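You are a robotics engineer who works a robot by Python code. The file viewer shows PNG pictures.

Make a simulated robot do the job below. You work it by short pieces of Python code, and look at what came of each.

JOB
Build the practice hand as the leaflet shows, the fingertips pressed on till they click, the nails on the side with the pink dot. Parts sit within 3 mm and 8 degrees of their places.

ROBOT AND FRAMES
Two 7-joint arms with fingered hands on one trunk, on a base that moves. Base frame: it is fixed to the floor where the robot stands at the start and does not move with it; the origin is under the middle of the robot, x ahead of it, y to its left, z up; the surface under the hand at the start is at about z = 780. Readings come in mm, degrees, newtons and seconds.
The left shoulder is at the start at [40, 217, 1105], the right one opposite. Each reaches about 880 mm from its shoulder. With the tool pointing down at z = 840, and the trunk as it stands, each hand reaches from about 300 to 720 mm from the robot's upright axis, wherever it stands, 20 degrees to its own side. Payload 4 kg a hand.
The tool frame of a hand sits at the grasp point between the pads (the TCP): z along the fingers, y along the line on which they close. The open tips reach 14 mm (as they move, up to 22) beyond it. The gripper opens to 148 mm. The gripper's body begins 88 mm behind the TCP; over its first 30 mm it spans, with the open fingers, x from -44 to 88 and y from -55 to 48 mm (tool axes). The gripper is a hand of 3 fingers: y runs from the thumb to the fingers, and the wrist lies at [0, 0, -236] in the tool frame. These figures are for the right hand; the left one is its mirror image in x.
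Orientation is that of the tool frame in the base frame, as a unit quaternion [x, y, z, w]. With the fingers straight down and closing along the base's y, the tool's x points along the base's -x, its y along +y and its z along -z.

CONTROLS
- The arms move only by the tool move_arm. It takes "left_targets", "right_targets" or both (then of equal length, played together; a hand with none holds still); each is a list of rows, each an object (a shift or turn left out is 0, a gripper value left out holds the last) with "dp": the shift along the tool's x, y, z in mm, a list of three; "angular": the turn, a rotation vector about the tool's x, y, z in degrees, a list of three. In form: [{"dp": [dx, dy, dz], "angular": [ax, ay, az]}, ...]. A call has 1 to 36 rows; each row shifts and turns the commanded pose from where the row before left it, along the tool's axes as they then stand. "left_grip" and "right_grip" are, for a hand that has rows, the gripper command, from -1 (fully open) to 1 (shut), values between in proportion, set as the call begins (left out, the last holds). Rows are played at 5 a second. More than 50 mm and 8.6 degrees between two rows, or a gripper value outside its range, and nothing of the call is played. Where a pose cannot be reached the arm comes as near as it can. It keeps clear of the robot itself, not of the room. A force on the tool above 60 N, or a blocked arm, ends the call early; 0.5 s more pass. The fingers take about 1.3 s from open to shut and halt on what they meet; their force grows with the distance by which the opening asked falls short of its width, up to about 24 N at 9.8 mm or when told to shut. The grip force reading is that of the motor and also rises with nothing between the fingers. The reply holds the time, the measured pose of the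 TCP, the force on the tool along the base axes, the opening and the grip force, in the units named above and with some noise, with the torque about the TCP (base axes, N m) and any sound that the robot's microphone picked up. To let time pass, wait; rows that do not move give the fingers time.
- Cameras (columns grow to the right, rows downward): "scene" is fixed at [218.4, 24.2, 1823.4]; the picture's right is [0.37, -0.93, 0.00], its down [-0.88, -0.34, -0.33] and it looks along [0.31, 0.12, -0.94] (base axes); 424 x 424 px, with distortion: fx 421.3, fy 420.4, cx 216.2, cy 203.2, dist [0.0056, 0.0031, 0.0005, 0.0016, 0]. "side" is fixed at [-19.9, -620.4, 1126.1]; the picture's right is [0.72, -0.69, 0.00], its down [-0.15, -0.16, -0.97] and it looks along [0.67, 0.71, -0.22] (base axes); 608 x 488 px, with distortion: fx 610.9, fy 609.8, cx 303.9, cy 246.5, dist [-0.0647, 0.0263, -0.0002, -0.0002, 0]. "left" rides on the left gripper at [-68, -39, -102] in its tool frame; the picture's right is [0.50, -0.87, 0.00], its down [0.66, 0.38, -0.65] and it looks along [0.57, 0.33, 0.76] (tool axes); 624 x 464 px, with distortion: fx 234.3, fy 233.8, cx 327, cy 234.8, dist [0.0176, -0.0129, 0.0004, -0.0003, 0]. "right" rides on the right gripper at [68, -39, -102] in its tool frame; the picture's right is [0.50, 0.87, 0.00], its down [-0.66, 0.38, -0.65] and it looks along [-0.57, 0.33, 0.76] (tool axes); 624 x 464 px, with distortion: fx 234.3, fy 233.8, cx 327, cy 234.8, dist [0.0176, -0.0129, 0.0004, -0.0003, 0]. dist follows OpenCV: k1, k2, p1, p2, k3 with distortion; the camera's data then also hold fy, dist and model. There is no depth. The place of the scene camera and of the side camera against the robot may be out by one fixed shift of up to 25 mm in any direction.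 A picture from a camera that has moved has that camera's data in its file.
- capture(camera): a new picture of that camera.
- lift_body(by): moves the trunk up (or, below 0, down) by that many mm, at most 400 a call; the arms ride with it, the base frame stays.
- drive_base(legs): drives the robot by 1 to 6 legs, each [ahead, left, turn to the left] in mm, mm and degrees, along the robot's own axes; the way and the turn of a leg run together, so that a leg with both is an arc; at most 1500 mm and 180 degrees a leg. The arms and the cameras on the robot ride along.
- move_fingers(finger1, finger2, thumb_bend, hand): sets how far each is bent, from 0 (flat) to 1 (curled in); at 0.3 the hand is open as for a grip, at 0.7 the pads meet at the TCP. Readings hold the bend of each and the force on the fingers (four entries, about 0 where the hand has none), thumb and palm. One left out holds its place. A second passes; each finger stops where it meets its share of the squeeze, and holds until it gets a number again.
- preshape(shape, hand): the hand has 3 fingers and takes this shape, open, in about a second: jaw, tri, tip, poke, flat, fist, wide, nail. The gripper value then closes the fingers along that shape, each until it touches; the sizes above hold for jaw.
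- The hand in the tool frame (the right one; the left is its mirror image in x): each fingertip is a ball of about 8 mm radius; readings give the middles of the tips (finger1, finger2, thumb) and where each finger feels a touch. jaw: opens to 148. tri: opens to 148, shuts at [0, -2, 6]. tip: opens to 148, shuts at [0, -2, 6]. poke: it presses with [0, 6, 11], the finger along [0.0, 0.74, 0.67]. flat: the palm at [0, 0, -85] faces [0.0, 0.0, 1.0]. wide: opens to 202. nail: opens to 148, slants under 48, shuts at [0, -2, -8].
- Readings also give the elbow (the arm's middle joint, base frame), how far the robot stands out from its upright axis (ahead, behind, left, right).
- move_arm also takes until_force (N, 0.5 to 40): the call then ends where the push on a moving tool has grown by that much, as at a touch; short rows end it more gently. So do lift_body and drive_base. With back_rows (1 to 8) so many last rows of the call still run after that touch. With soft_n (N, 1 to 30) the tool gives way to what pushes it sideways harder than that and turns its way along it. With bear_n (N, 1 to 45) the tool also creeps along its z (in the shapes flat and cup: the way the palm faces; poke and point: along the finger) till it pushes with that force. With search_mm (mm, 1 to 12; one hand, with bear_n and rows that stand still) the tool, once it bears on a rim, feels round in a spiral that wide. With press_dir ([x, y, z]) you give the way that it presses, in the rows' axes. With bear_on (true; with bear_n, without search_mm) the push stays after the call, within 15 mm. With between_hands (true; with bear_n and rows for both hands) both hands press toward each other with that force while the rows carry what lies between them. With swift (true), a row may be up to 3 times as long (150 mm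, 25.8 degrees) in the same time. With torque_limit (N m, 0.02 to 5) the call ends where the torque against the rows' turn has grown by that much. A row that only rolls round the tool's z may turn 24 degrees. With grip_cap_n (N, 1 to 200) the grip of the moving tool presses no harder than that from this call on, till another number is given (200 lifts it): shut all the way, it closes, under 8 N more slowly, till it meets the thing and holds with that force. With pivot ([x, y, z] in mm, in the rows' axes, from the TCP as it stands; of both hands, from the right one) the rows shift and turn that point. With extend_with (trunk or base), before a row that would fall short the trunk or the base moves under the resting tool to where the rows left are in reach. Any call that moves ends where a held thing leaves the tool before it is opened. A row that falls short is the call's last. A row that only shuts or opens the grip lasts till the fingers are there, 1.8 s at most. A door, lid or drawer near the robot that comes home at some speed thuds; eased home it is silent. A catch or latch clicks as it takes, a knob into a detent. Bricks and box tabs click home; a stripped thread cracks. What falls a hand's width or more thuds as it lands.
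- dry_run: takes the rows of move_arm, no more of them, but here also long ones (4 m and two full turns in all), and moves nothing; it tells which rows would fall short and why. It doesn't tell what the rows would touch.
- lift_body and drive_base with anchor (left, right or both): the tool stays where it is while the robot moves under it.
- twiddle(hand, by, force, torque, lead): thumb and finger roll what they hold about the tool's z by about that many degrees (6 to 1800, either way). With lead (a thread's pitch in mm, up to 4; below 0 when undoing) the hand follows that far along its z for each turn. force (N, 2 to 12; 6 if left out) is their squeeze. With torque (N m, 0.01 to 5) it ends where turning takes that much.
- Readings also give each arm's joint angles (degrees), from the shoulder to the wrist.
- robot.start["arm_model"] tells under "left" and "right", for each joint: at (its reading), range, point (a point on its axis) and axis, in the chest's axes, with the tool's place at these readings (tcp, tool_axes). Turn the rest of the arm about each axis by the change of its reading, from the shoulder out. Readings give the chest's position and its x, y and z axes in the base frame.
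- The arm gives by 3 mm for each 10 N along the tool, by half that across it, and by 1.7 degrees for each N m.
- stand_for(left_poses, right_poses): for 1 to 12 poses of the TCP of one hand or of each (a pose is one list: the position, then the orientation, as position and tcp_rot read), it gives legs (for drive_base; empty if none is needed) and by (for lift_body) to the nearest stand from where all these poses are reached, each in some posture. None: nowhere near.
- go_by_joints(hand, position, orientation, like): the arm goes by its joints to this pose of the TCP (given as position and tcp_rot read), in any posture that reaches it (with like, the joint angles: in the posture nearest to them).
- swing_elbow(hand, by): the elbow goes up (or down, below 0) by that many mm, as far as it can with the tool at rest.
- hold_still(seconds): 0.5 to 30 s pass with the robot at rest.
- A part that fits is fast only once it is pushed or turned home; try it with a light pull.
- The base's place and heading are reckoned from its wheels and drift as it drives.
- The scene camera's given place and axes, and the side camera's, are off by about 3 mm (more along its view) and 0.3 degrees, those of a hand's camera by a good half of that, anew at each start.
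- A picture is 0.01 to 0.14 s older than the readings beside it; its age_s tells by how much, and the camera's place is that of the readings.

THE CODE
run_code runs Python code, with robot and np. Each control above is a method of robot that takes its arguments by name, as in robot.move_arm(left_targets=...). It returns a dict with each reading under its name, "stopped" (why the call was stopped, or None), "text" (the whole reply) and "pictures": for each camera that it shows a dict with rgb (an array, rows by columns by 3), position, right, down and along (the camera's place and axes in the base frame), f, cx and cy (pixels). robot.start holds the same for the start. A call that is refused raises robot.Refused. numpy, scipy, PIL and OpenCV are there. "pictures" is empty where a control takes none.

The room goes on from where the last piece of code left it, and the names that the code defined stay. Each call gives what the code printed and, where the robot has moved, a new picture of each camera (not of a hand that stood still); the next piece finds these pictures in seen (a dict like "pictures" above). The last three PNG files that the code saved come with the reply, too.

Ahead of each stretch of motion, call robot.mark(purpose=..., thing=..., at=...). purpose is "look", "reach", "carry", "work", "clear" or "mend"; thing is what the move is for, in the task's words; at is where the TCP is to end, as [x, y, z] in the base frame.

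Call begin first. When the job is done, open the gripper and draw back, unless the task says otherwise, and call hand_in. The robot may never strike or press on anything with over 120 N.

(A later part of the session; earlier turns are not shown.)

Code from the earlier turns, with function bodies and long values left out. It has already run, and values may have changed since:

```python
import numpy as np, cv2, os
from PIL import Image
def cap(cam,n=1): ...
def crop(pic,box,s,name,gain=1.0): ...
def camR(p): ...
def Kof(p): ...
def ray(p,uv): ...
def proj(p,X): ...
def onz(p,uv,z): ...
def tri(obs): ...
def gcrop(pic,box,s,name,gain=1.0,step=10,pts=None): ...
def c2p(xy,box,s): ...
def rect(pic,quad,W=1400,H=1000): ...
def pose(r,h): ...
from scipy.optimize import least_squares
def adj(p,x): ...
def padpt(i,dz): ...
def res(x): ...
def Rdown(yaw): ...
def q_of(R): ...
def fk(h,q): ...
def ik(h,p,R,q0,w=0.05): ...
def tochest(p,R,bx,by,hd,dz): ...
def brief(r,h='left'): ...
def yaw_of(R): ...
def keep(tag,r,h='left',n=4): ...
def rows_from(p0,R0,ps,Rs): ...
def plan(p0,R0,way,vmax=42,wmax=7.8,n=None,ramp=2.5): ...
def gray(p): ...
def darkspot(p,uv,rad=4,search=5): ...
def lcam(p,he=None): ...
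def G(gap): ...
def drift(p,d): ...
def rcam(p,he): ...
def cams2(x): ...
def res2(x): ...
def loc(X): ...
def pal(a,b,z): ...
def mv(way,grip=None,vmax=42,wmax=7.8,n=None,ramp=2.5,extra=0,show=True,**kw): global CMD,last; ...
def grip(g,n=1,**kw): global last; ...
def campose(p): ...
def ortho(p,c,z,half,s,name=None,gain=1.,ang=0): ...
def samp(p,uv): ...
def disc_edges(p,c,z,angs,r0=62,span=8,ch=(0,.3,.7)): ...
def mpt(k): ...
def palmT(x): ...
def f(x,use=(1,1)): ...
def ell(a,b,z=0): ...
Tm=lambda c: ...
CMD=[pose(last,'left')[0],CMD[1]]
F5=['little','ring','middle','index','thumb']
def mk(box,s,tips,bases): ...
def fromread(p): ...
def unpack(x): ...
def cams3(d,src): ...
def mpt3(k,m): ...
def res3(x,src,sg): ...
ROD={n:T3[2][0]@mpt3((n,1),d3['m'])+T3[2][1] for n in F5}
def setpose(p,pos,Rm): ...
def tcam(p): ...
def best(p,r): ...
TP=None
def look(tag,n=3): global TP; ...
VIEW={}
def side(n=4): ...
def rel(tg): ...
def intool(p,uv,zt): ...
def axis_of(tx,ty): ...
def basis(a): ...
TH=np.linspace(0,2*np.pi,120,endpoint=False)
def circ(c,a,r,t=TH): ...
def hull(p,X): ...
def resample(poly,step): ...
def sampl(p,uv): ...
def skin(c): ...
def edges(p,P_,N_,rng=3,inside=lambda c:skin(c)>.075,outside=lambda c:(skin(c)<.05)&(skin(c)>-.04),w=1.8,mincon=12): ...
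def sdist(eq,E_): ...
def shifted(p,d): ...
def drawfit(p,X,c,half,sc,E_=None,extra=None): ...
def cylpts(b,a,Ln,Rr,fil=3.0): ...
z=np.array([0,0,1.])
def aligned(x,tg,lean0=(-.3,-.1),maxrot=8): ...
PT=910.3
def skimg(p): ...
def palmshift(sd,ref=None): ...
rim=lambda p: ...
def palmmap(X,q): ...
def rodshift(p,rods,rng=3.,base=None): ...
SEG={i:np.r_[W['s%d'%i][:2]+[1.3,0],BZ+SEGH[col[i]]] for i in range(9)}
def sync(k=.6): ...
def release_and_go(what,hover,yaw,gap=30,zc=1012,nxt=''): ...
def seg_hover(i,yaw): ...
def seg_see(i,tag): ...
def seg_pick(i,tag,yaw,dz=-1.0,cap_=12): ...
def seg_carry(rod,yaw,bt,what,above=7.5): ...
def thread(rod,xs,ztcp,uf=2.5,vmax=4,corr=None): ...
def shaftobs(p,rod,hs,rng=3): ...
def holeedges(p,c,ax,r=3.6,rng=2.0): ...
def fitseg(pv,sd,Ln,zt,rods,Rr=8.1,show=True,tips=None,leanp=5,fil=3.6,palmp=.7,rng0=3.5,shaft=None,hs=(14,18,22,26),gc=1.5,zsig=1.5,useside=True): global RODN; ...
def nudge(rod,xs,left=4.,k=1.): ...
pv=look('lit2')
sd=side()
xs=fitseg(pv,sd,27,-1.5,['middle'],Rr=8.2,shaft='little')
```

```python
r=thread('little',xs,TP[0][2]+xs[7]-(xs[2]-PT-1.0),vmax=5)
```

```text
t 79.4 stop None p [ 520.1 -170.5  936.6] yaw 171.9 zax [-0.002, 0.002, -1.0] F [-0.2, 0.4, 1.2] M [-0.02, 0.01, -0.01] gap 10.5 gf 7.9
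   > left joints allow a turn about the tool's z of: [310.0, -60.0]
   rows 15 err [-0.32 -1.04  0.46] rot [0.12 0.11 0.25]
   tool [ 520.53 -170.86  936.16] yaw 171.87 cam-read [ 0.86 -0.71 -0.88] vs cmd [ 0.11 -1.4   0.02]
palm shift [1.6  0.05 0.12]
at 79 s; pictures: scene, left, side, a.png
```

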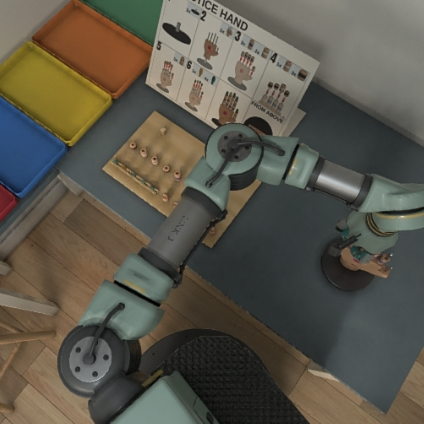

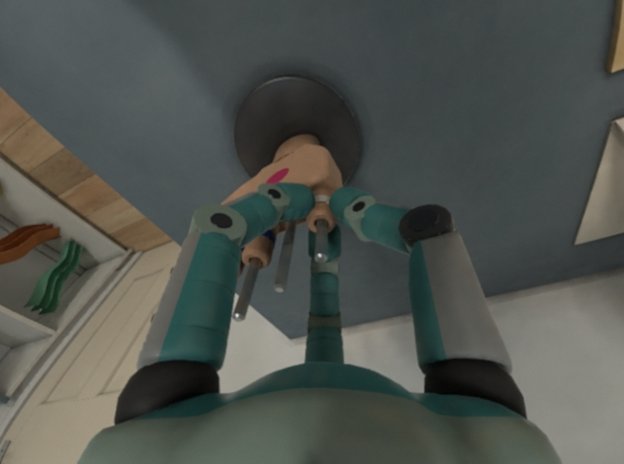

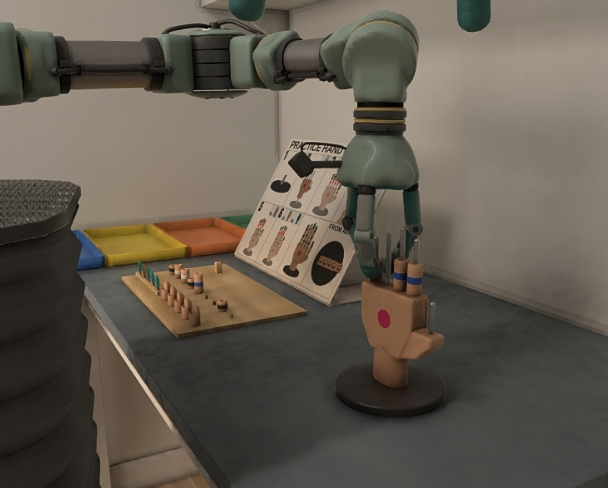

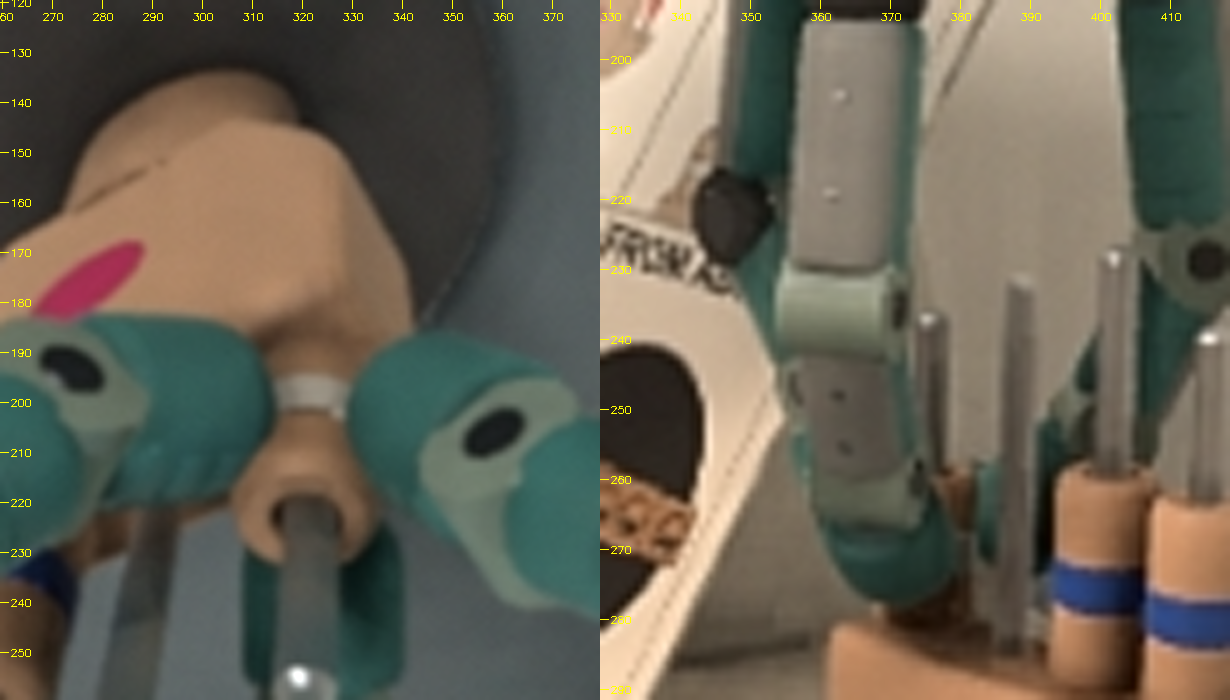

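```python
for i in range(5): SEG[i][0]-=1.5; SEG[i][1]-=.5
sync()
r=release_and_go('white segment on the little finger rod',seg_hover(4,105.5),105.5,nxt='blue segment for the ring finger')
X=seg_see(4,'s4_hover'); sd=side(); gcrop(sd,(350,210,460,350),6,'b.png',1.5,step=10); print(palmshift(sd))
```

```text
t 80.5 stop None p [ 520.1 -169.9  934.7] yaw 171.9 zax [-0.002, 0.002, -1.0] F [-0.5, 0.0, 0.2] M [-0.01, 0.0, 0.06] gap 29.2 gf 0.1
   > left joints allow a turn about the tool's z of: [310.0, -60.0]
   tips [[-19.4, 11.5, 5.9], [19.9, 11.2, 5.8], [0.3, -23.0, 5.6]] ff [0.1, 0.0, 0.0, 0.0, 0.1, 0.0]
t 84.3 stop None p [566.3 275.3 852.2] yaw 105.5 zax [-0.0, 0.003, -1.0] F [-0.1, -0.1, -0.2] M [-0.04, -0.04, -0.02] gap 29.3 gf 0.0
   > left joints allow a turn about the tool's z of: [210.0, -130.0]
   rows 16 err [ 1.56  2.94 -3.1 ] rot [0.16 0.02 0.03]
   tool [565.49 275.19 852.85] yaw 105.58 cam-read [-1.61 -0.23  1.29] vs cmd [ 0.75  2.83 -2.45]
seg 4 seen [563.28 272.38 823.3 ] d [1.03 0.4  0.  ]
[ 0.52  0.04 -0.06]
at 84 s; pictures: scene, left, side, a.png, b.png
```

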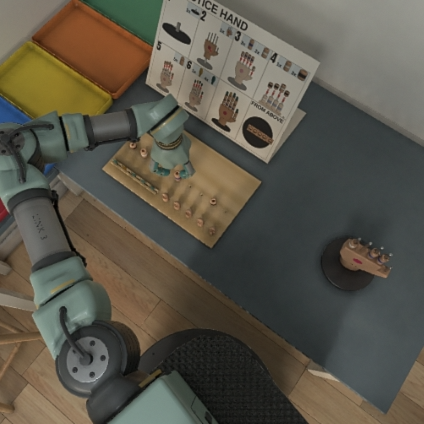

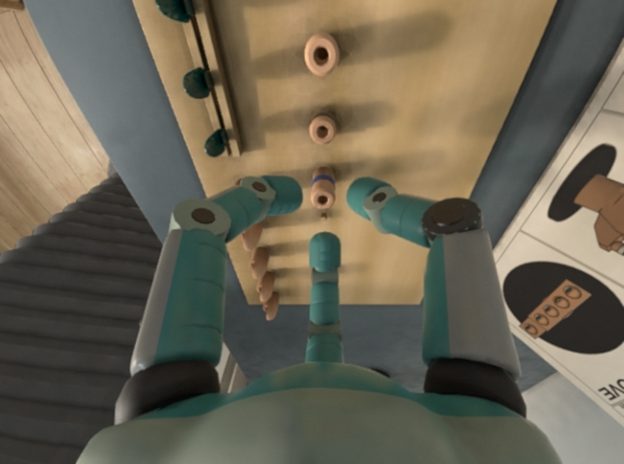

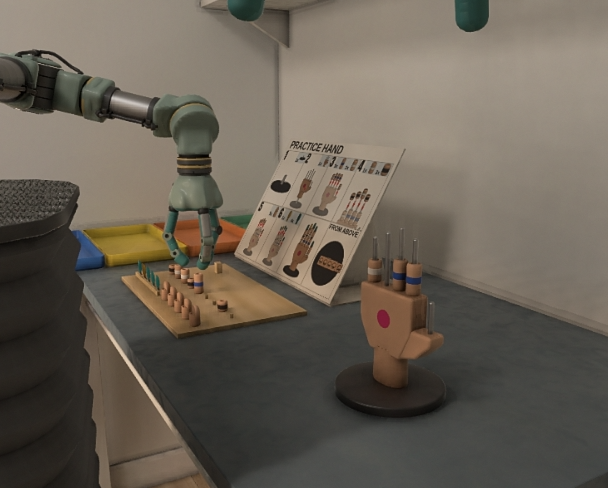

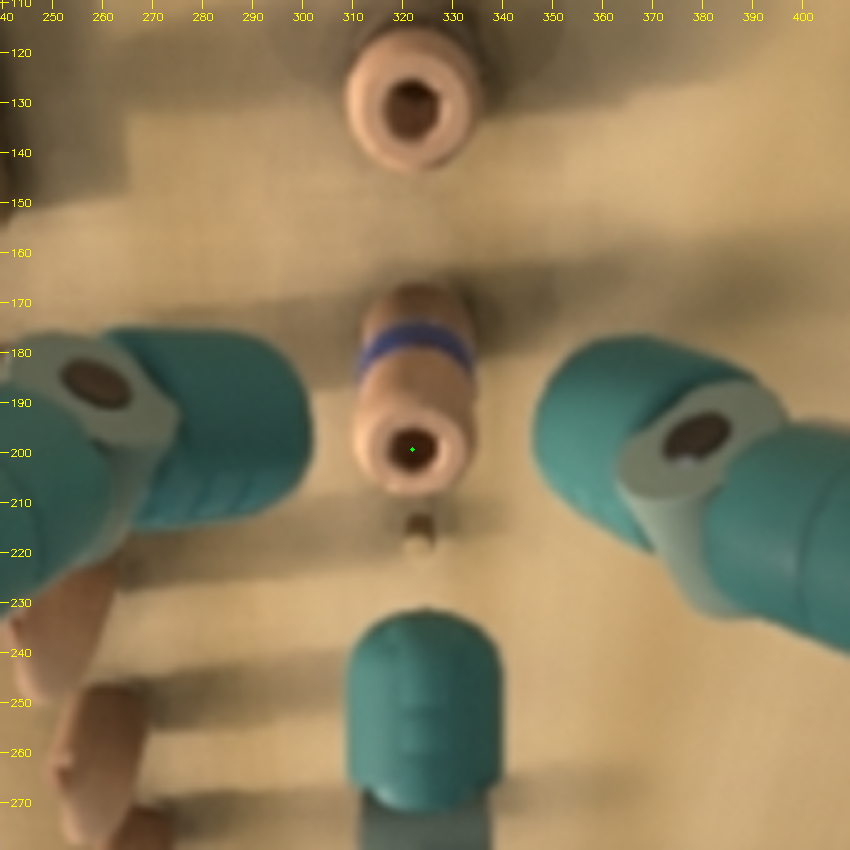

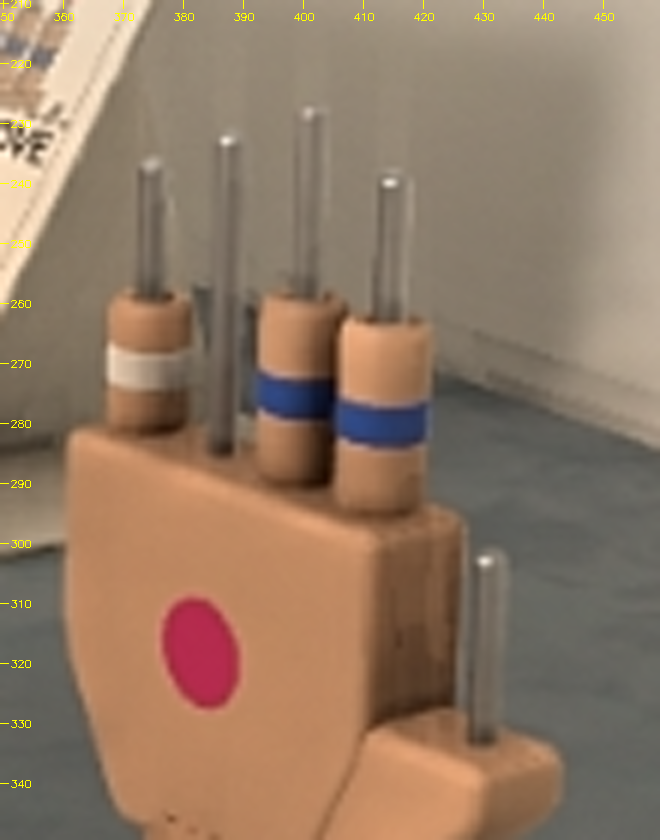

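```python
GC=np.array([-0.5,2.0,0])
b_,a_=seg_pick(4,'s4',105.5,dz=-1.5)
os.replace('a.png','c.png')
bt=(a_+b_)/2+[0,0,36]
r=seg_carry('ring',171.6,bt,'blue segment onto the ring finger rod')
pv=look('ring1'); sd=side()
xs=fitseg(pv,sd,36.3,a_[2]-.5,['little','thumb'],Rr=8.2,shaft='ring'); print(RODN['ring']-xs[:3])
gcrop(pv,(220,110,390,260),6,'b.png',1.4,step=10,pts=proj(shifted(pv,xs[5:8]),np.array([RODN[n] for n in F5])))
```

```text
t 86.7 stop None p [564.2 270.5 823.8] yaw 105.5 zax [-0.0, 0.003, -1.0] F [0.9, -0.5, 0.0] M [-0.02, 0.0, 0.05] gap 29.3 gf 0.1
   > left joints allow a turn about the tool's z of: [210.0, -130.0]
   rows 5 err [-0.39  0.89 -0.45] rot [0.16 0.02 0.03]
   tool [563.95 269.76 823.22] yaw 105.59 cam-read [-0.5  -1.48 -1.16] vs cmd [-0.64  0.15 -1.03]
t 88.0 stop None p [563.9 272.6 823.6] yaw 105.5 zax [-0.0, 0.003, -1.0] F [-0.4, -0.2, 0.2] M [0.0, 0.0, -0.03] gap 12.1 gf 11.9
   > left joints allow a turn about the tool's z of: [210.0, -130.0]
   tips [[-11.5, 7.5, 5.9], [10.4, 6.7, 4.8], [-0.5, -12.8, 4.4]] ff [11.3, 10.9, 0.1, 0.1, 10.9, 0.0]
   tool [563.78 271.71 823.85] yaw 105.62 cam-read [-0.24 -1.78  0.5 ] vs cmd [-0.81  2.1  -0.4 ]
top before [-2.31  0.41  0.55] after [-1.13 -0.39  0.55]
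t 92.5 stop None p [ 518.7 -191.6 1017.9] yaw 171.7 zax [0.004, -0.0, -1.0] F [0.9, 0.3, -1.1] M [-0.01, 0.04, -0.01] gap 12.2 gf 11.6
   > left joints allow a turn about the tool's z of: [310.0, -60.0]
   rows 16 err [ 1.99 -0.81  1.51] rot [-0.02 -0.23  0.14]
   tool [ 518.41 -191.43 1017.34] yaw 171.79 cam-read [-0.57  0.34 -1.12] vs cmd [ 1.7  -0.64  0.95]
bottom [ 517.01 -189.39  982.83] lean [-1.64  1.23] cam shift [-0.05  0.63 -0.21] palm [ 0.26 -0.35 -0.99] L,R,r [36.2   8.22  3.45] n 54 40 44 cost 17.4 top in tool [-2.67 -1.82 -1.88]
tip res {'little': [0.2, 0.1], 'thumb': [0.5, 0.2]} shaft res [0.1, -0.0, 0.5] side shift [ 0.4   0.11 -0.07]
[ -1.55  -1.53 -10.42]
at 93 s; pictures: scene, left, side, c.png, a.png, b.png
```

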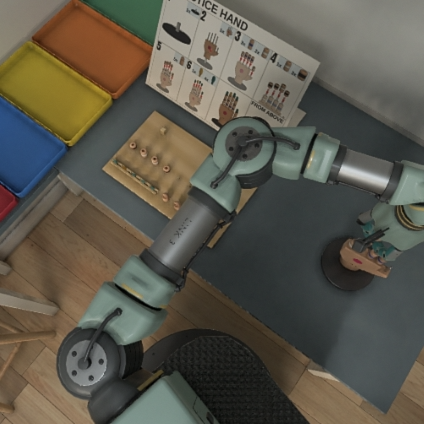

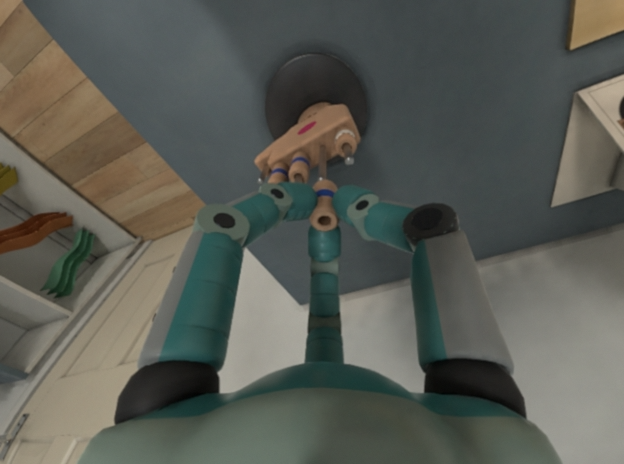

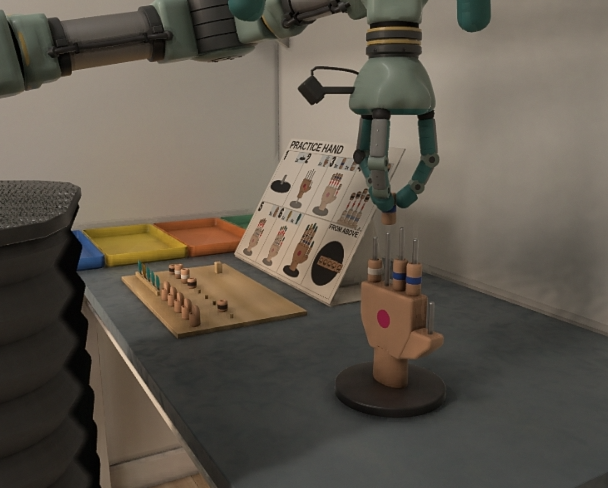

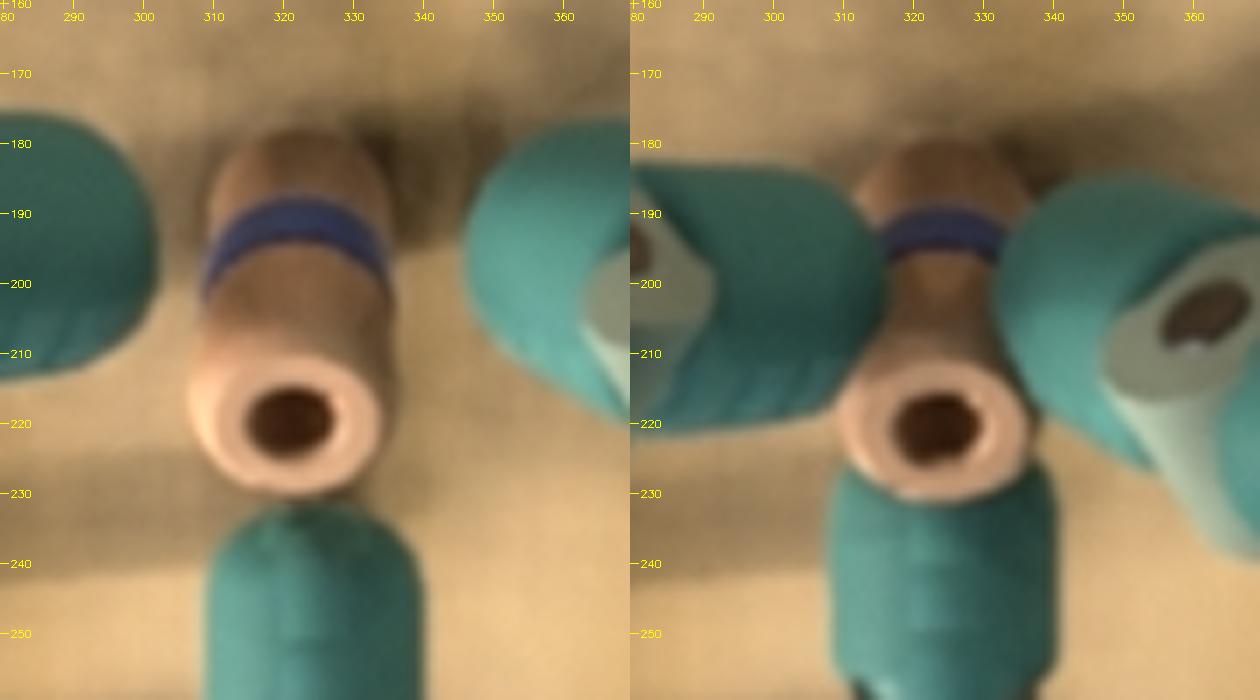

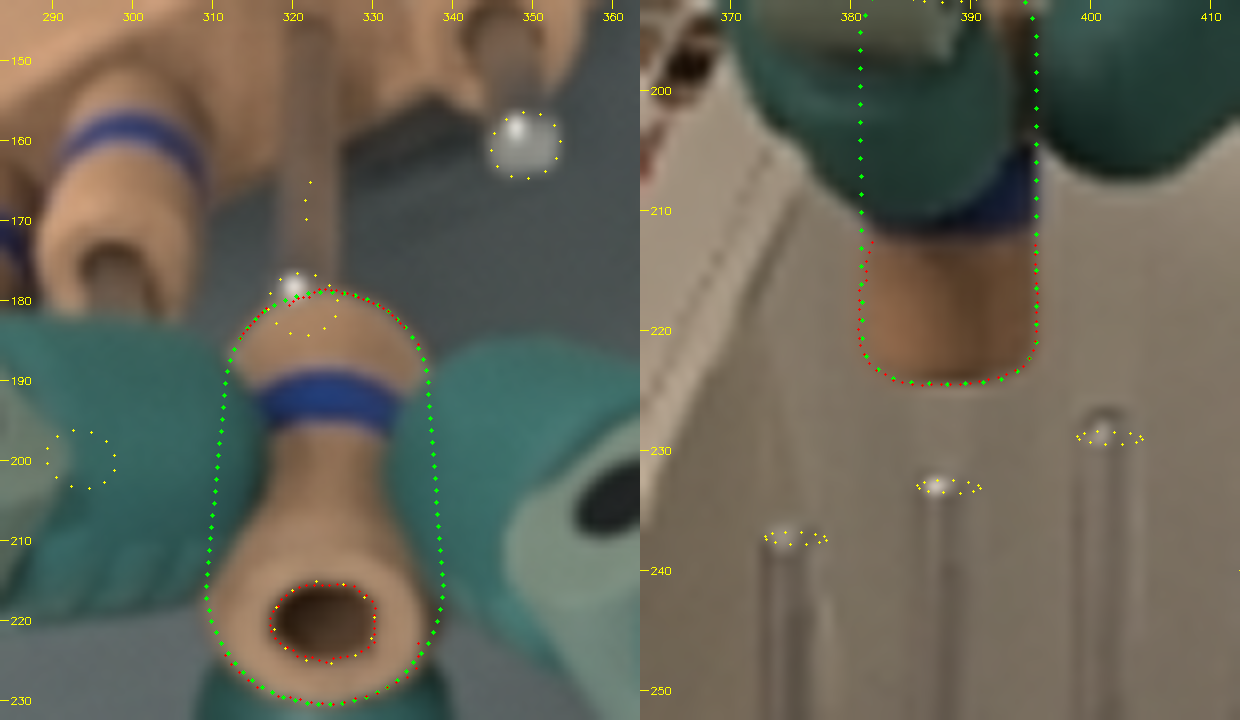

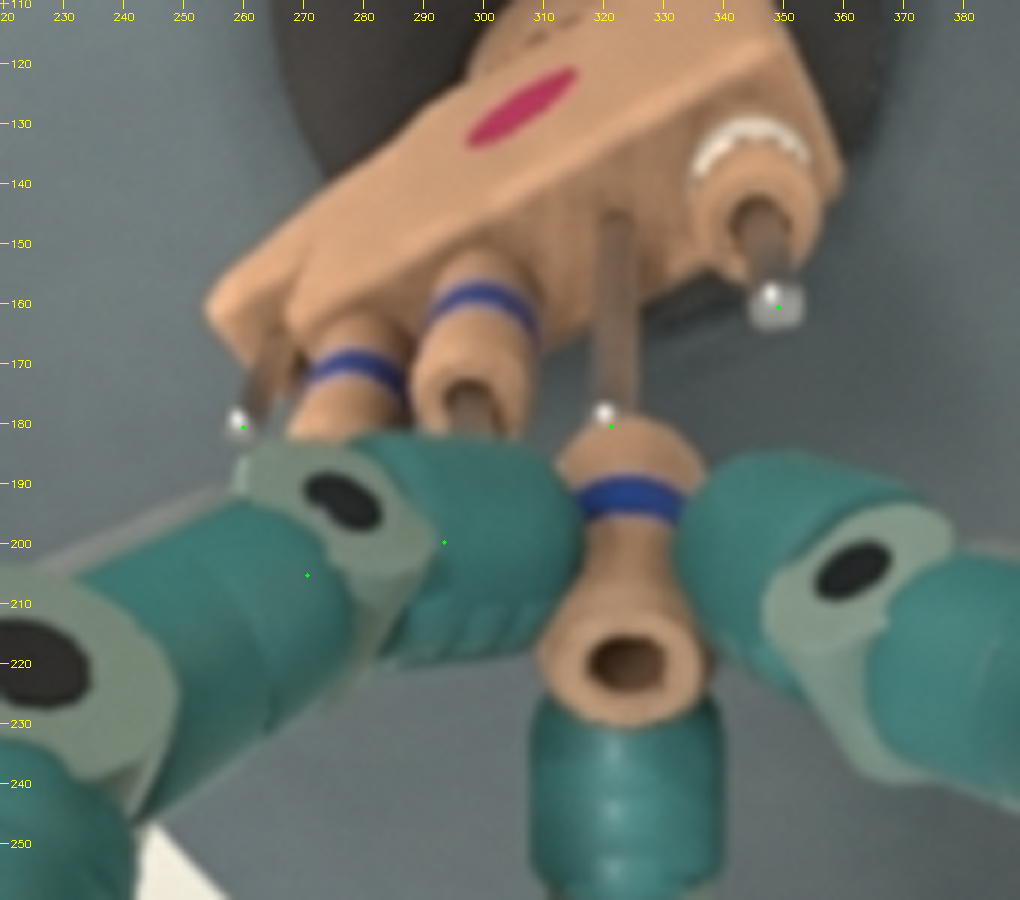

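```python
r=nudge('ring',xs,k=.9)
pv=look('ring2'); sd=side(); xs=fitseg(pv,sd,36.3,-1.5,['little'],Rr=8.2,shaft='ring',gc=-1); d_=RODN['ring']-xs[:3]; print(d_)
if np.hypot(*d_[:2])<1.2 and d_[2]<-2:
    os.replace('a.png','b.png'); r=thread('ring',xs,965+16+2.5)
```

```text
t 93.8 stop None p [ 516.3 -192.3 1009. ] yaw 171.7 zax [0.004, -0.0, -1.0] F [0.2, 0.1, -0.9] M [0.01, 0.0, 0.02] gap 12.2 gf 11.4
   > left joints allow a turn about the tool's z of: [310.0, -60.0]
   rows 4 err [ 0.99 -0.13 -0.97] rot [-0.02 -0.23  0.14]
   tool [ 516.13 -192.51 1009.46] yaw 171.80 cam-read [-0.34 -0.42  0.92] vs cmd [ 0.82 -0.34 -0.51]
bottom [ 514.95 -191.49  975.35] lean [-1.44  1.23] cam shift [ 0.05 -0.22  0.43] palm [ 0.39 -0.33 -0.39] L,R,r [36.21  8.27  3.48] n 59 40 42 cost 13.3 top in tool [-2.4  -1.69 -1.66]
tip res {'little': [0.1, -0.1]} shaft res [-0.0, -0.0, 0.1, 0.1] side shift [ 0.42  0.14 -0.08]
[ 0.52  0.61 -2.95]
t 96.0 stop None p [ 516.  -189.8  984.2] yaw 171.7 zax [0.004, -0.0, -1.0] F [0.2, -0.9, -0.9] M [0.03, -0.01, -0.01] gap 13.6 gf 12.2
   > left joints allow a turn about the tool's z of: [310.0, -60.0]
   rows 10 err [0.17 1.76 0.63] rot [-0.02 -0.23  0.14]
   tool [ 516.39 -190.73  983.98] yaw 171.80 cam-read [ 0.78 -1.87 -0.44] vs cmd [0.55 0.83 0.41]
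palm shift [ 0.05  0.07 -0.42]
at 96 s; pictures: scene, left, side, b.png, a.png
```

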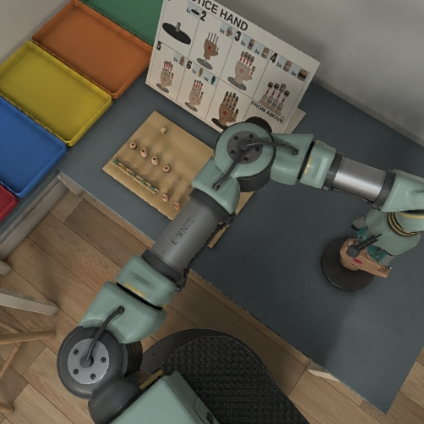

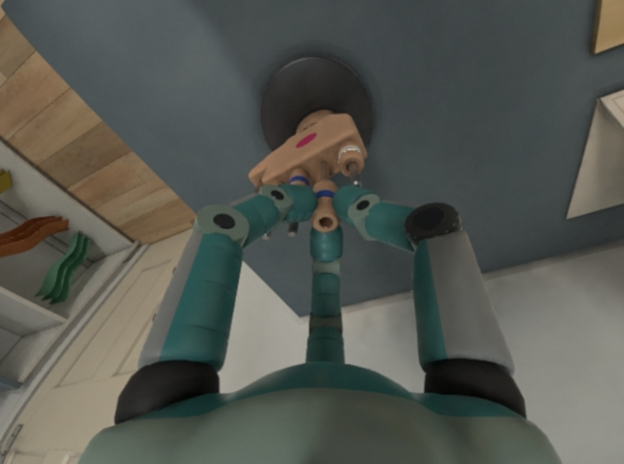

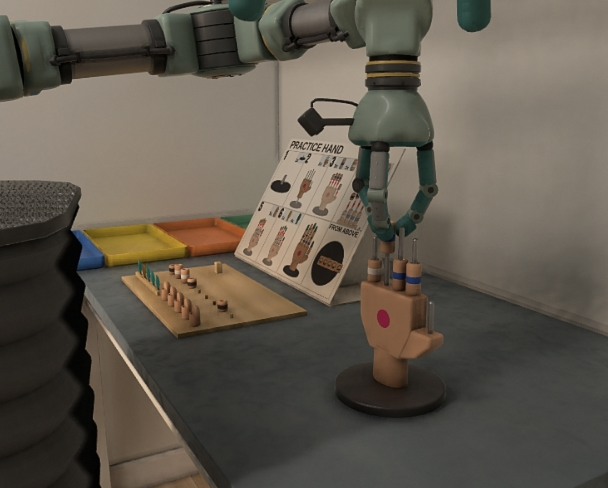

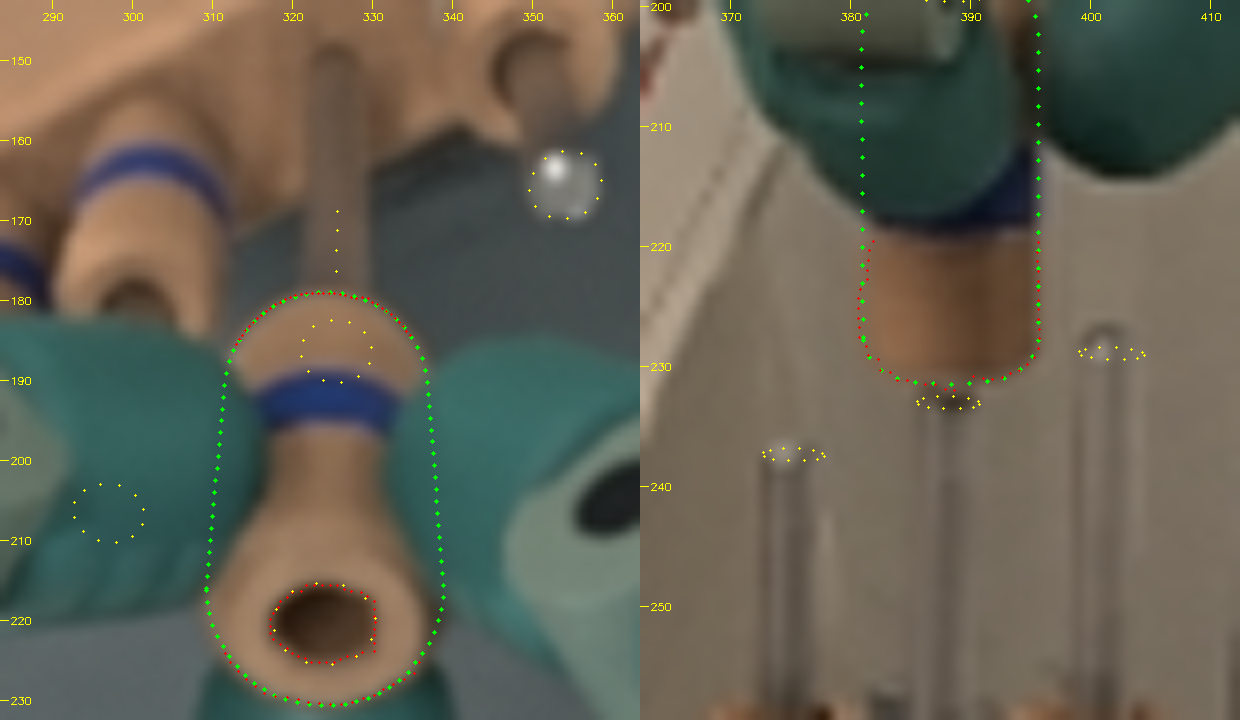

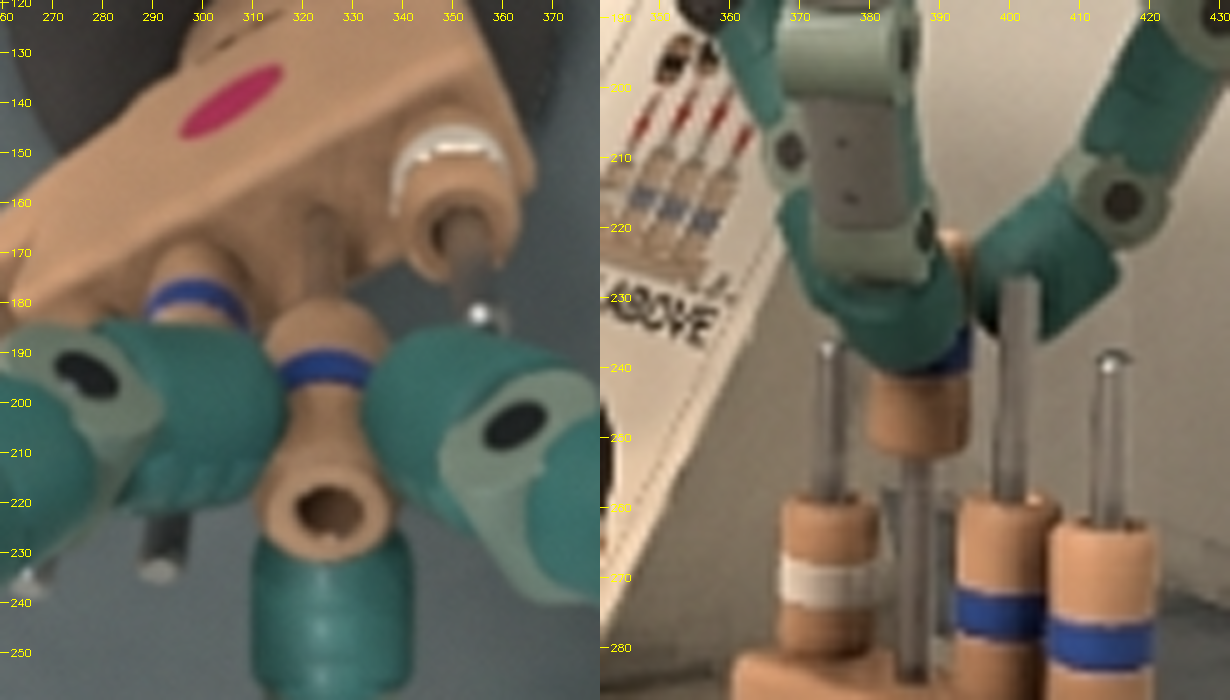

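```python
for i in range(4): SEG[i][0]+=.8; SEG[i][1]+=.3
GC=np.array([-0.8,1.2,0])
sync()
r=release_and_go('blue segment on the ring finger rod',seg_hover(2,77.5),77.5,gap=28,nxt='white segment for the thumb')
X=seg_see(2,'s2_hover'); sd=side(); gcrop(sd,(350,210,460,350),6,'b.png',1.5,step=10); print(palmshift(sd))
gcrop(VIEW['s2_hover'],(150,30,420,330),4,'c.png',1.2,step=20)
```

```text
t 97.3 stop None p [ 516.1 -189.6  984.3] yaw 171.7 zax [0.004, -0.0, -1.0] F [0.4, 0.3, -0.9] M [0.01, 0.01, 0.0] gap 28.6 gf 0.1
   > left joints allow a turn about the tool's z of: [310.0, -60.0]
   tips [[-18.8, 11.4, 5.8], [18.6, 10.6, 6.4], [0.4, -22.1, 5.5]] ff [0.0, 0.1, 0.0, 0.0, 0.1, 0.0]
t 102.3 stop None p [585.6 342.4 846.8] yaw 77.6 zax [0.003, -0.0, -1.0] F [0.6, -0.1, 0.3] M [-0.01, -0.02, 0.01] gap 29.0 gf 0.1
   > left joints allow a turn about the tool's z of: [170.0, -170.0]
   rows 18 err [ 2.81 -2.35  0.5 ] rot [-0.02 -0.16  0.07]
   tool [584.61 342.41 846.7 ] yaw 77.64 cam-read [-1.98  0.01 -0.2 ] vs cmd [ 1.82 -2.35  0.4 ]
seg 2 seen [583.01 346.04 814.3 ] d [1.23 0.25 0.  ]
[ 0.51  0.04 -0.04]
at 102 s; pictures: scene, left, side, a.png, b.png, c.png
```

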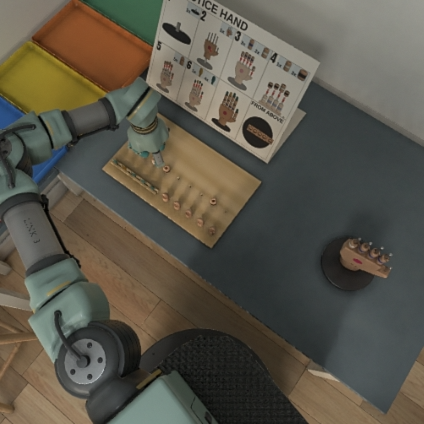

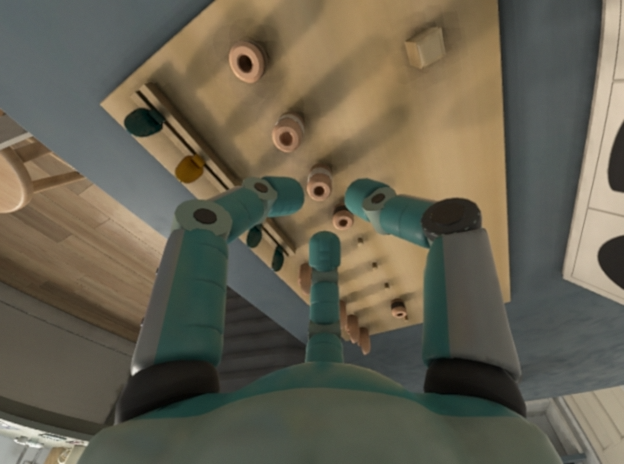

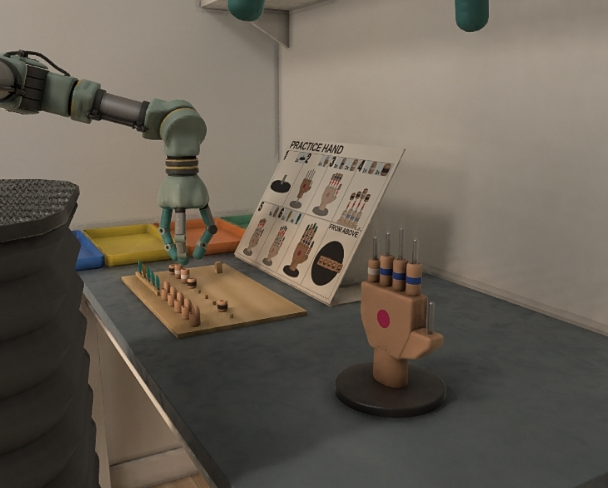

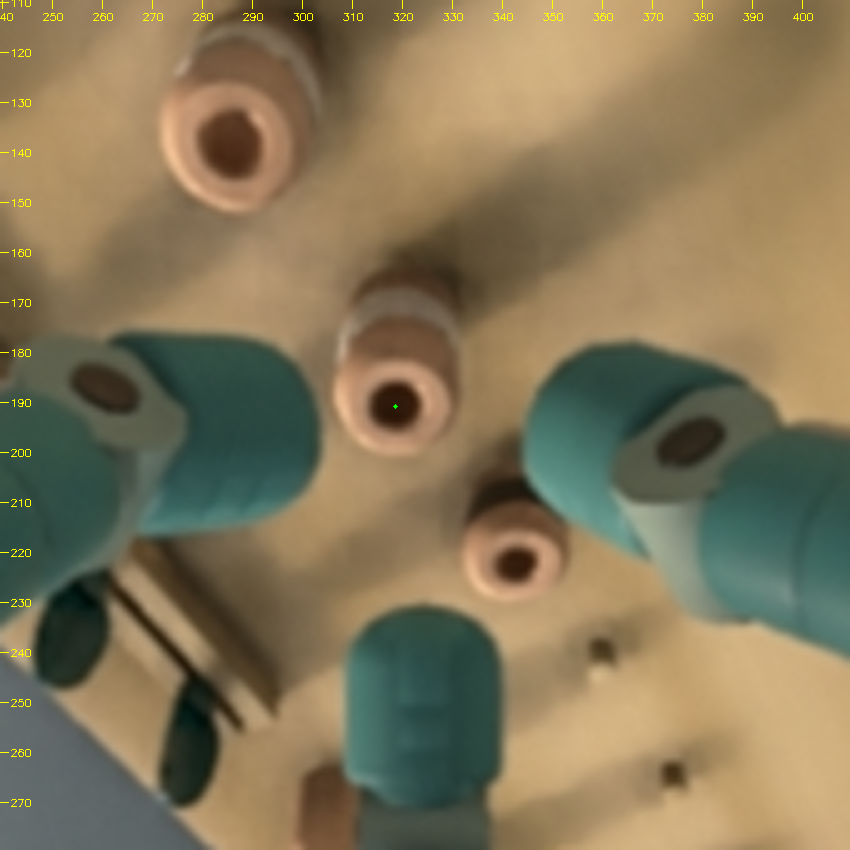

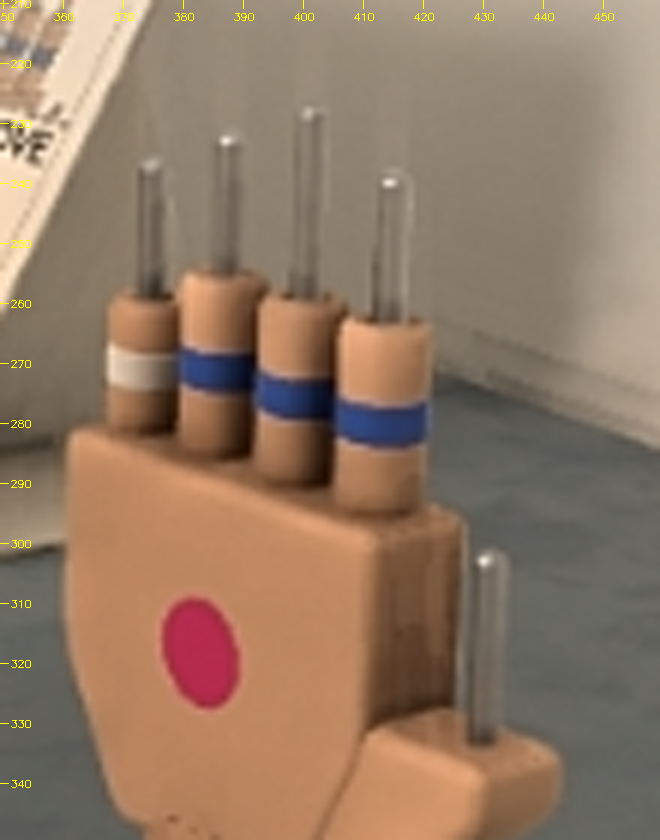

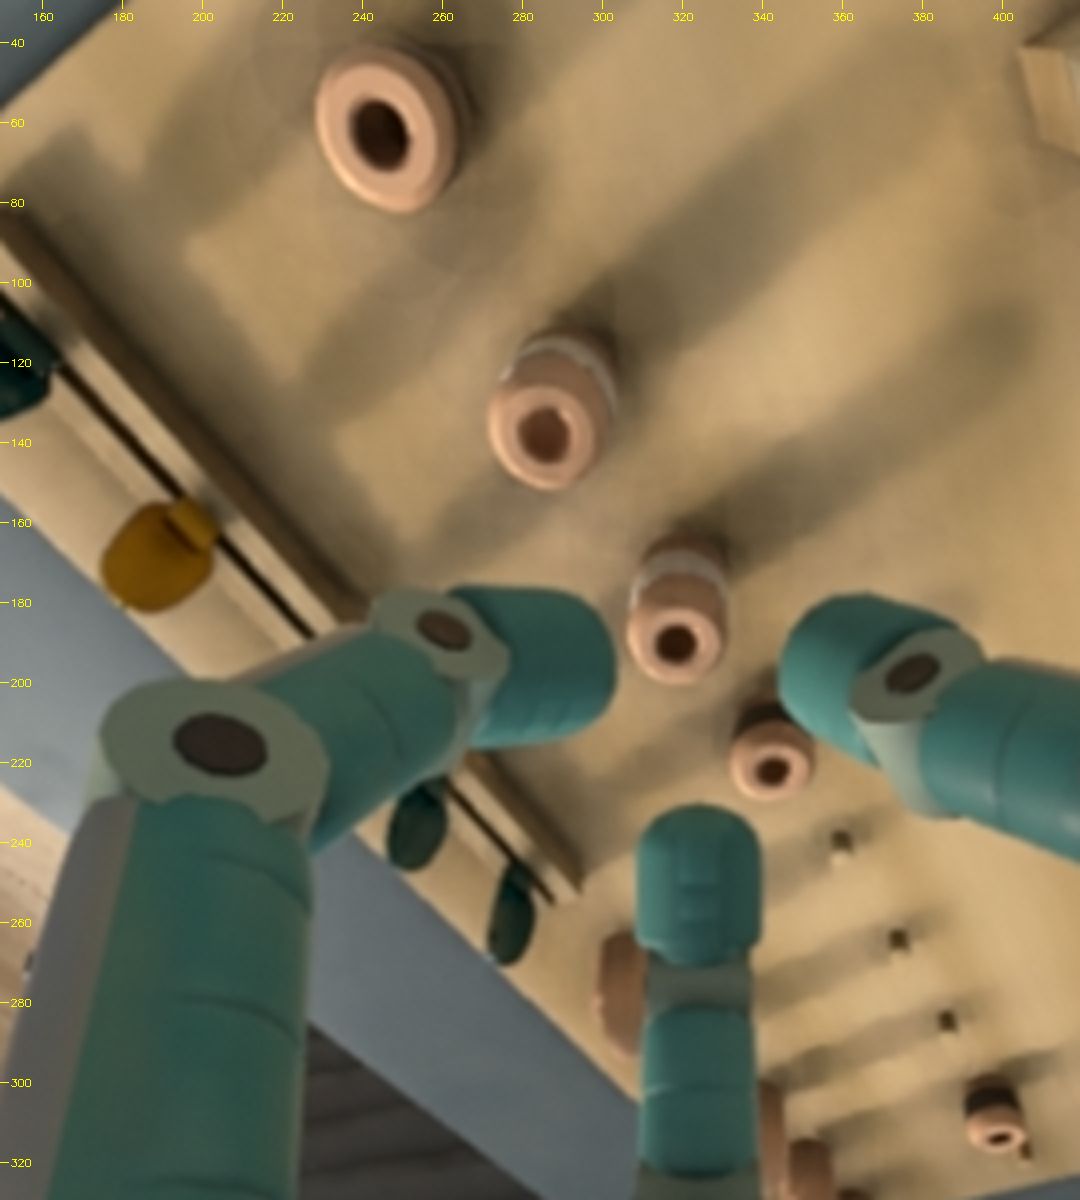

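```python
def seg_pick(i,tag,yaw,dz=-1.0,cap_=12,uf=None,gc=None):
    gc=GC if gc is None else np.array(gc,float)
    pv=VIEW[tag+'_hover']; uv=darkspot(pv,proj(pv,SEG[i]),rad=6.5,search=5); X=onz(pv,uv,SEG[i][2])
    e_=rel(X-Rdown(yaw)@gc+[0,0,dz])
    r=mv([(e_+[0,0,18],yaw),(e_,yaw)],vmax=14 if not uf else 5,ramp=2,**(dict(until_force=uf) if uf else {}))
    p0=look(tag+'_low',2)
    if r['stopped']: gcrop(p0,(220,100,420,300),5,'a.png',1.3); raise RuntimeError('touched on the way down')
    grip(1.0,grip_cap_n=cap_); p1=look(tag+'_grip',2)
    zt=TP[0][2]-SEG[i][2]; c=proj(tcam(p0),gc+[0,0,zt])
    b=intool(p0,darkspot(p0,c,rad=7.5,search=6),zt); a=intool(p1,darkspot(p1,c,rad=7.5,search=6),zt); print('top before',b,'after',a)
    Image.fromarray(np.hstack([gcrop(p,(250,130,390,270),5,'tmp.jpg',1.3) for p in(p0,p1)])).save('a.png')
    return b,a
b_,a_=seg_pick(2,'s2',77.5,dz=-.8,uf=3,gc=[-.3,0,0])
```

```text
t 104.6 stop None p [581.8 346.6 813.1] yaw 77.6 zax [0.003, -0.0, -1.0] F [0.4, -0.3, 0.3] M [-0.01, 0.01, -0.02] gap 29.0 gf 0.0
   > left joints allow a turn about the tool's z of: [170.0, -170.0]
   rows 9 err [ 0.67 -1.5   0.  ] rot [-0.02 -0.16  0.07]
   tool [580.68 346.76 813.69] yaw 77.62 cam-read [-2.23  0.32  1.19] vs cmd [-0.44 -1.34  0.6 ]
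t 106.0 stop None p [581.8 346.8 813. ] yaw 77.6 zax [0.003, -0.0, -1.0] F [-0.7, -0.1, -0.1] M [-0.03, 0.02, -0.01] gap 13.3 gf 8.2
   > left joints allow a turn about the tool's z of: [170.0, -170.0]
   tips [[-10.4, 5.8, 4.9], [12.3, 6.6, 6.4], [0.2, -13.6, 5.5]] ff [6.6, 8.0, 0.0, 0.0, 7.1, 0.0]
   tool [580.7  346.97 813.53] yaw 77.63 cam-read [-2.2   0.33  1.06] vs cmd [-0.43 -1.13  0.43]
top before [ 0.11 -1.88 -0.77] after [ 1.51  0.09 -0.77]
at 106 s; pictures: scene, left, side, a.png
```

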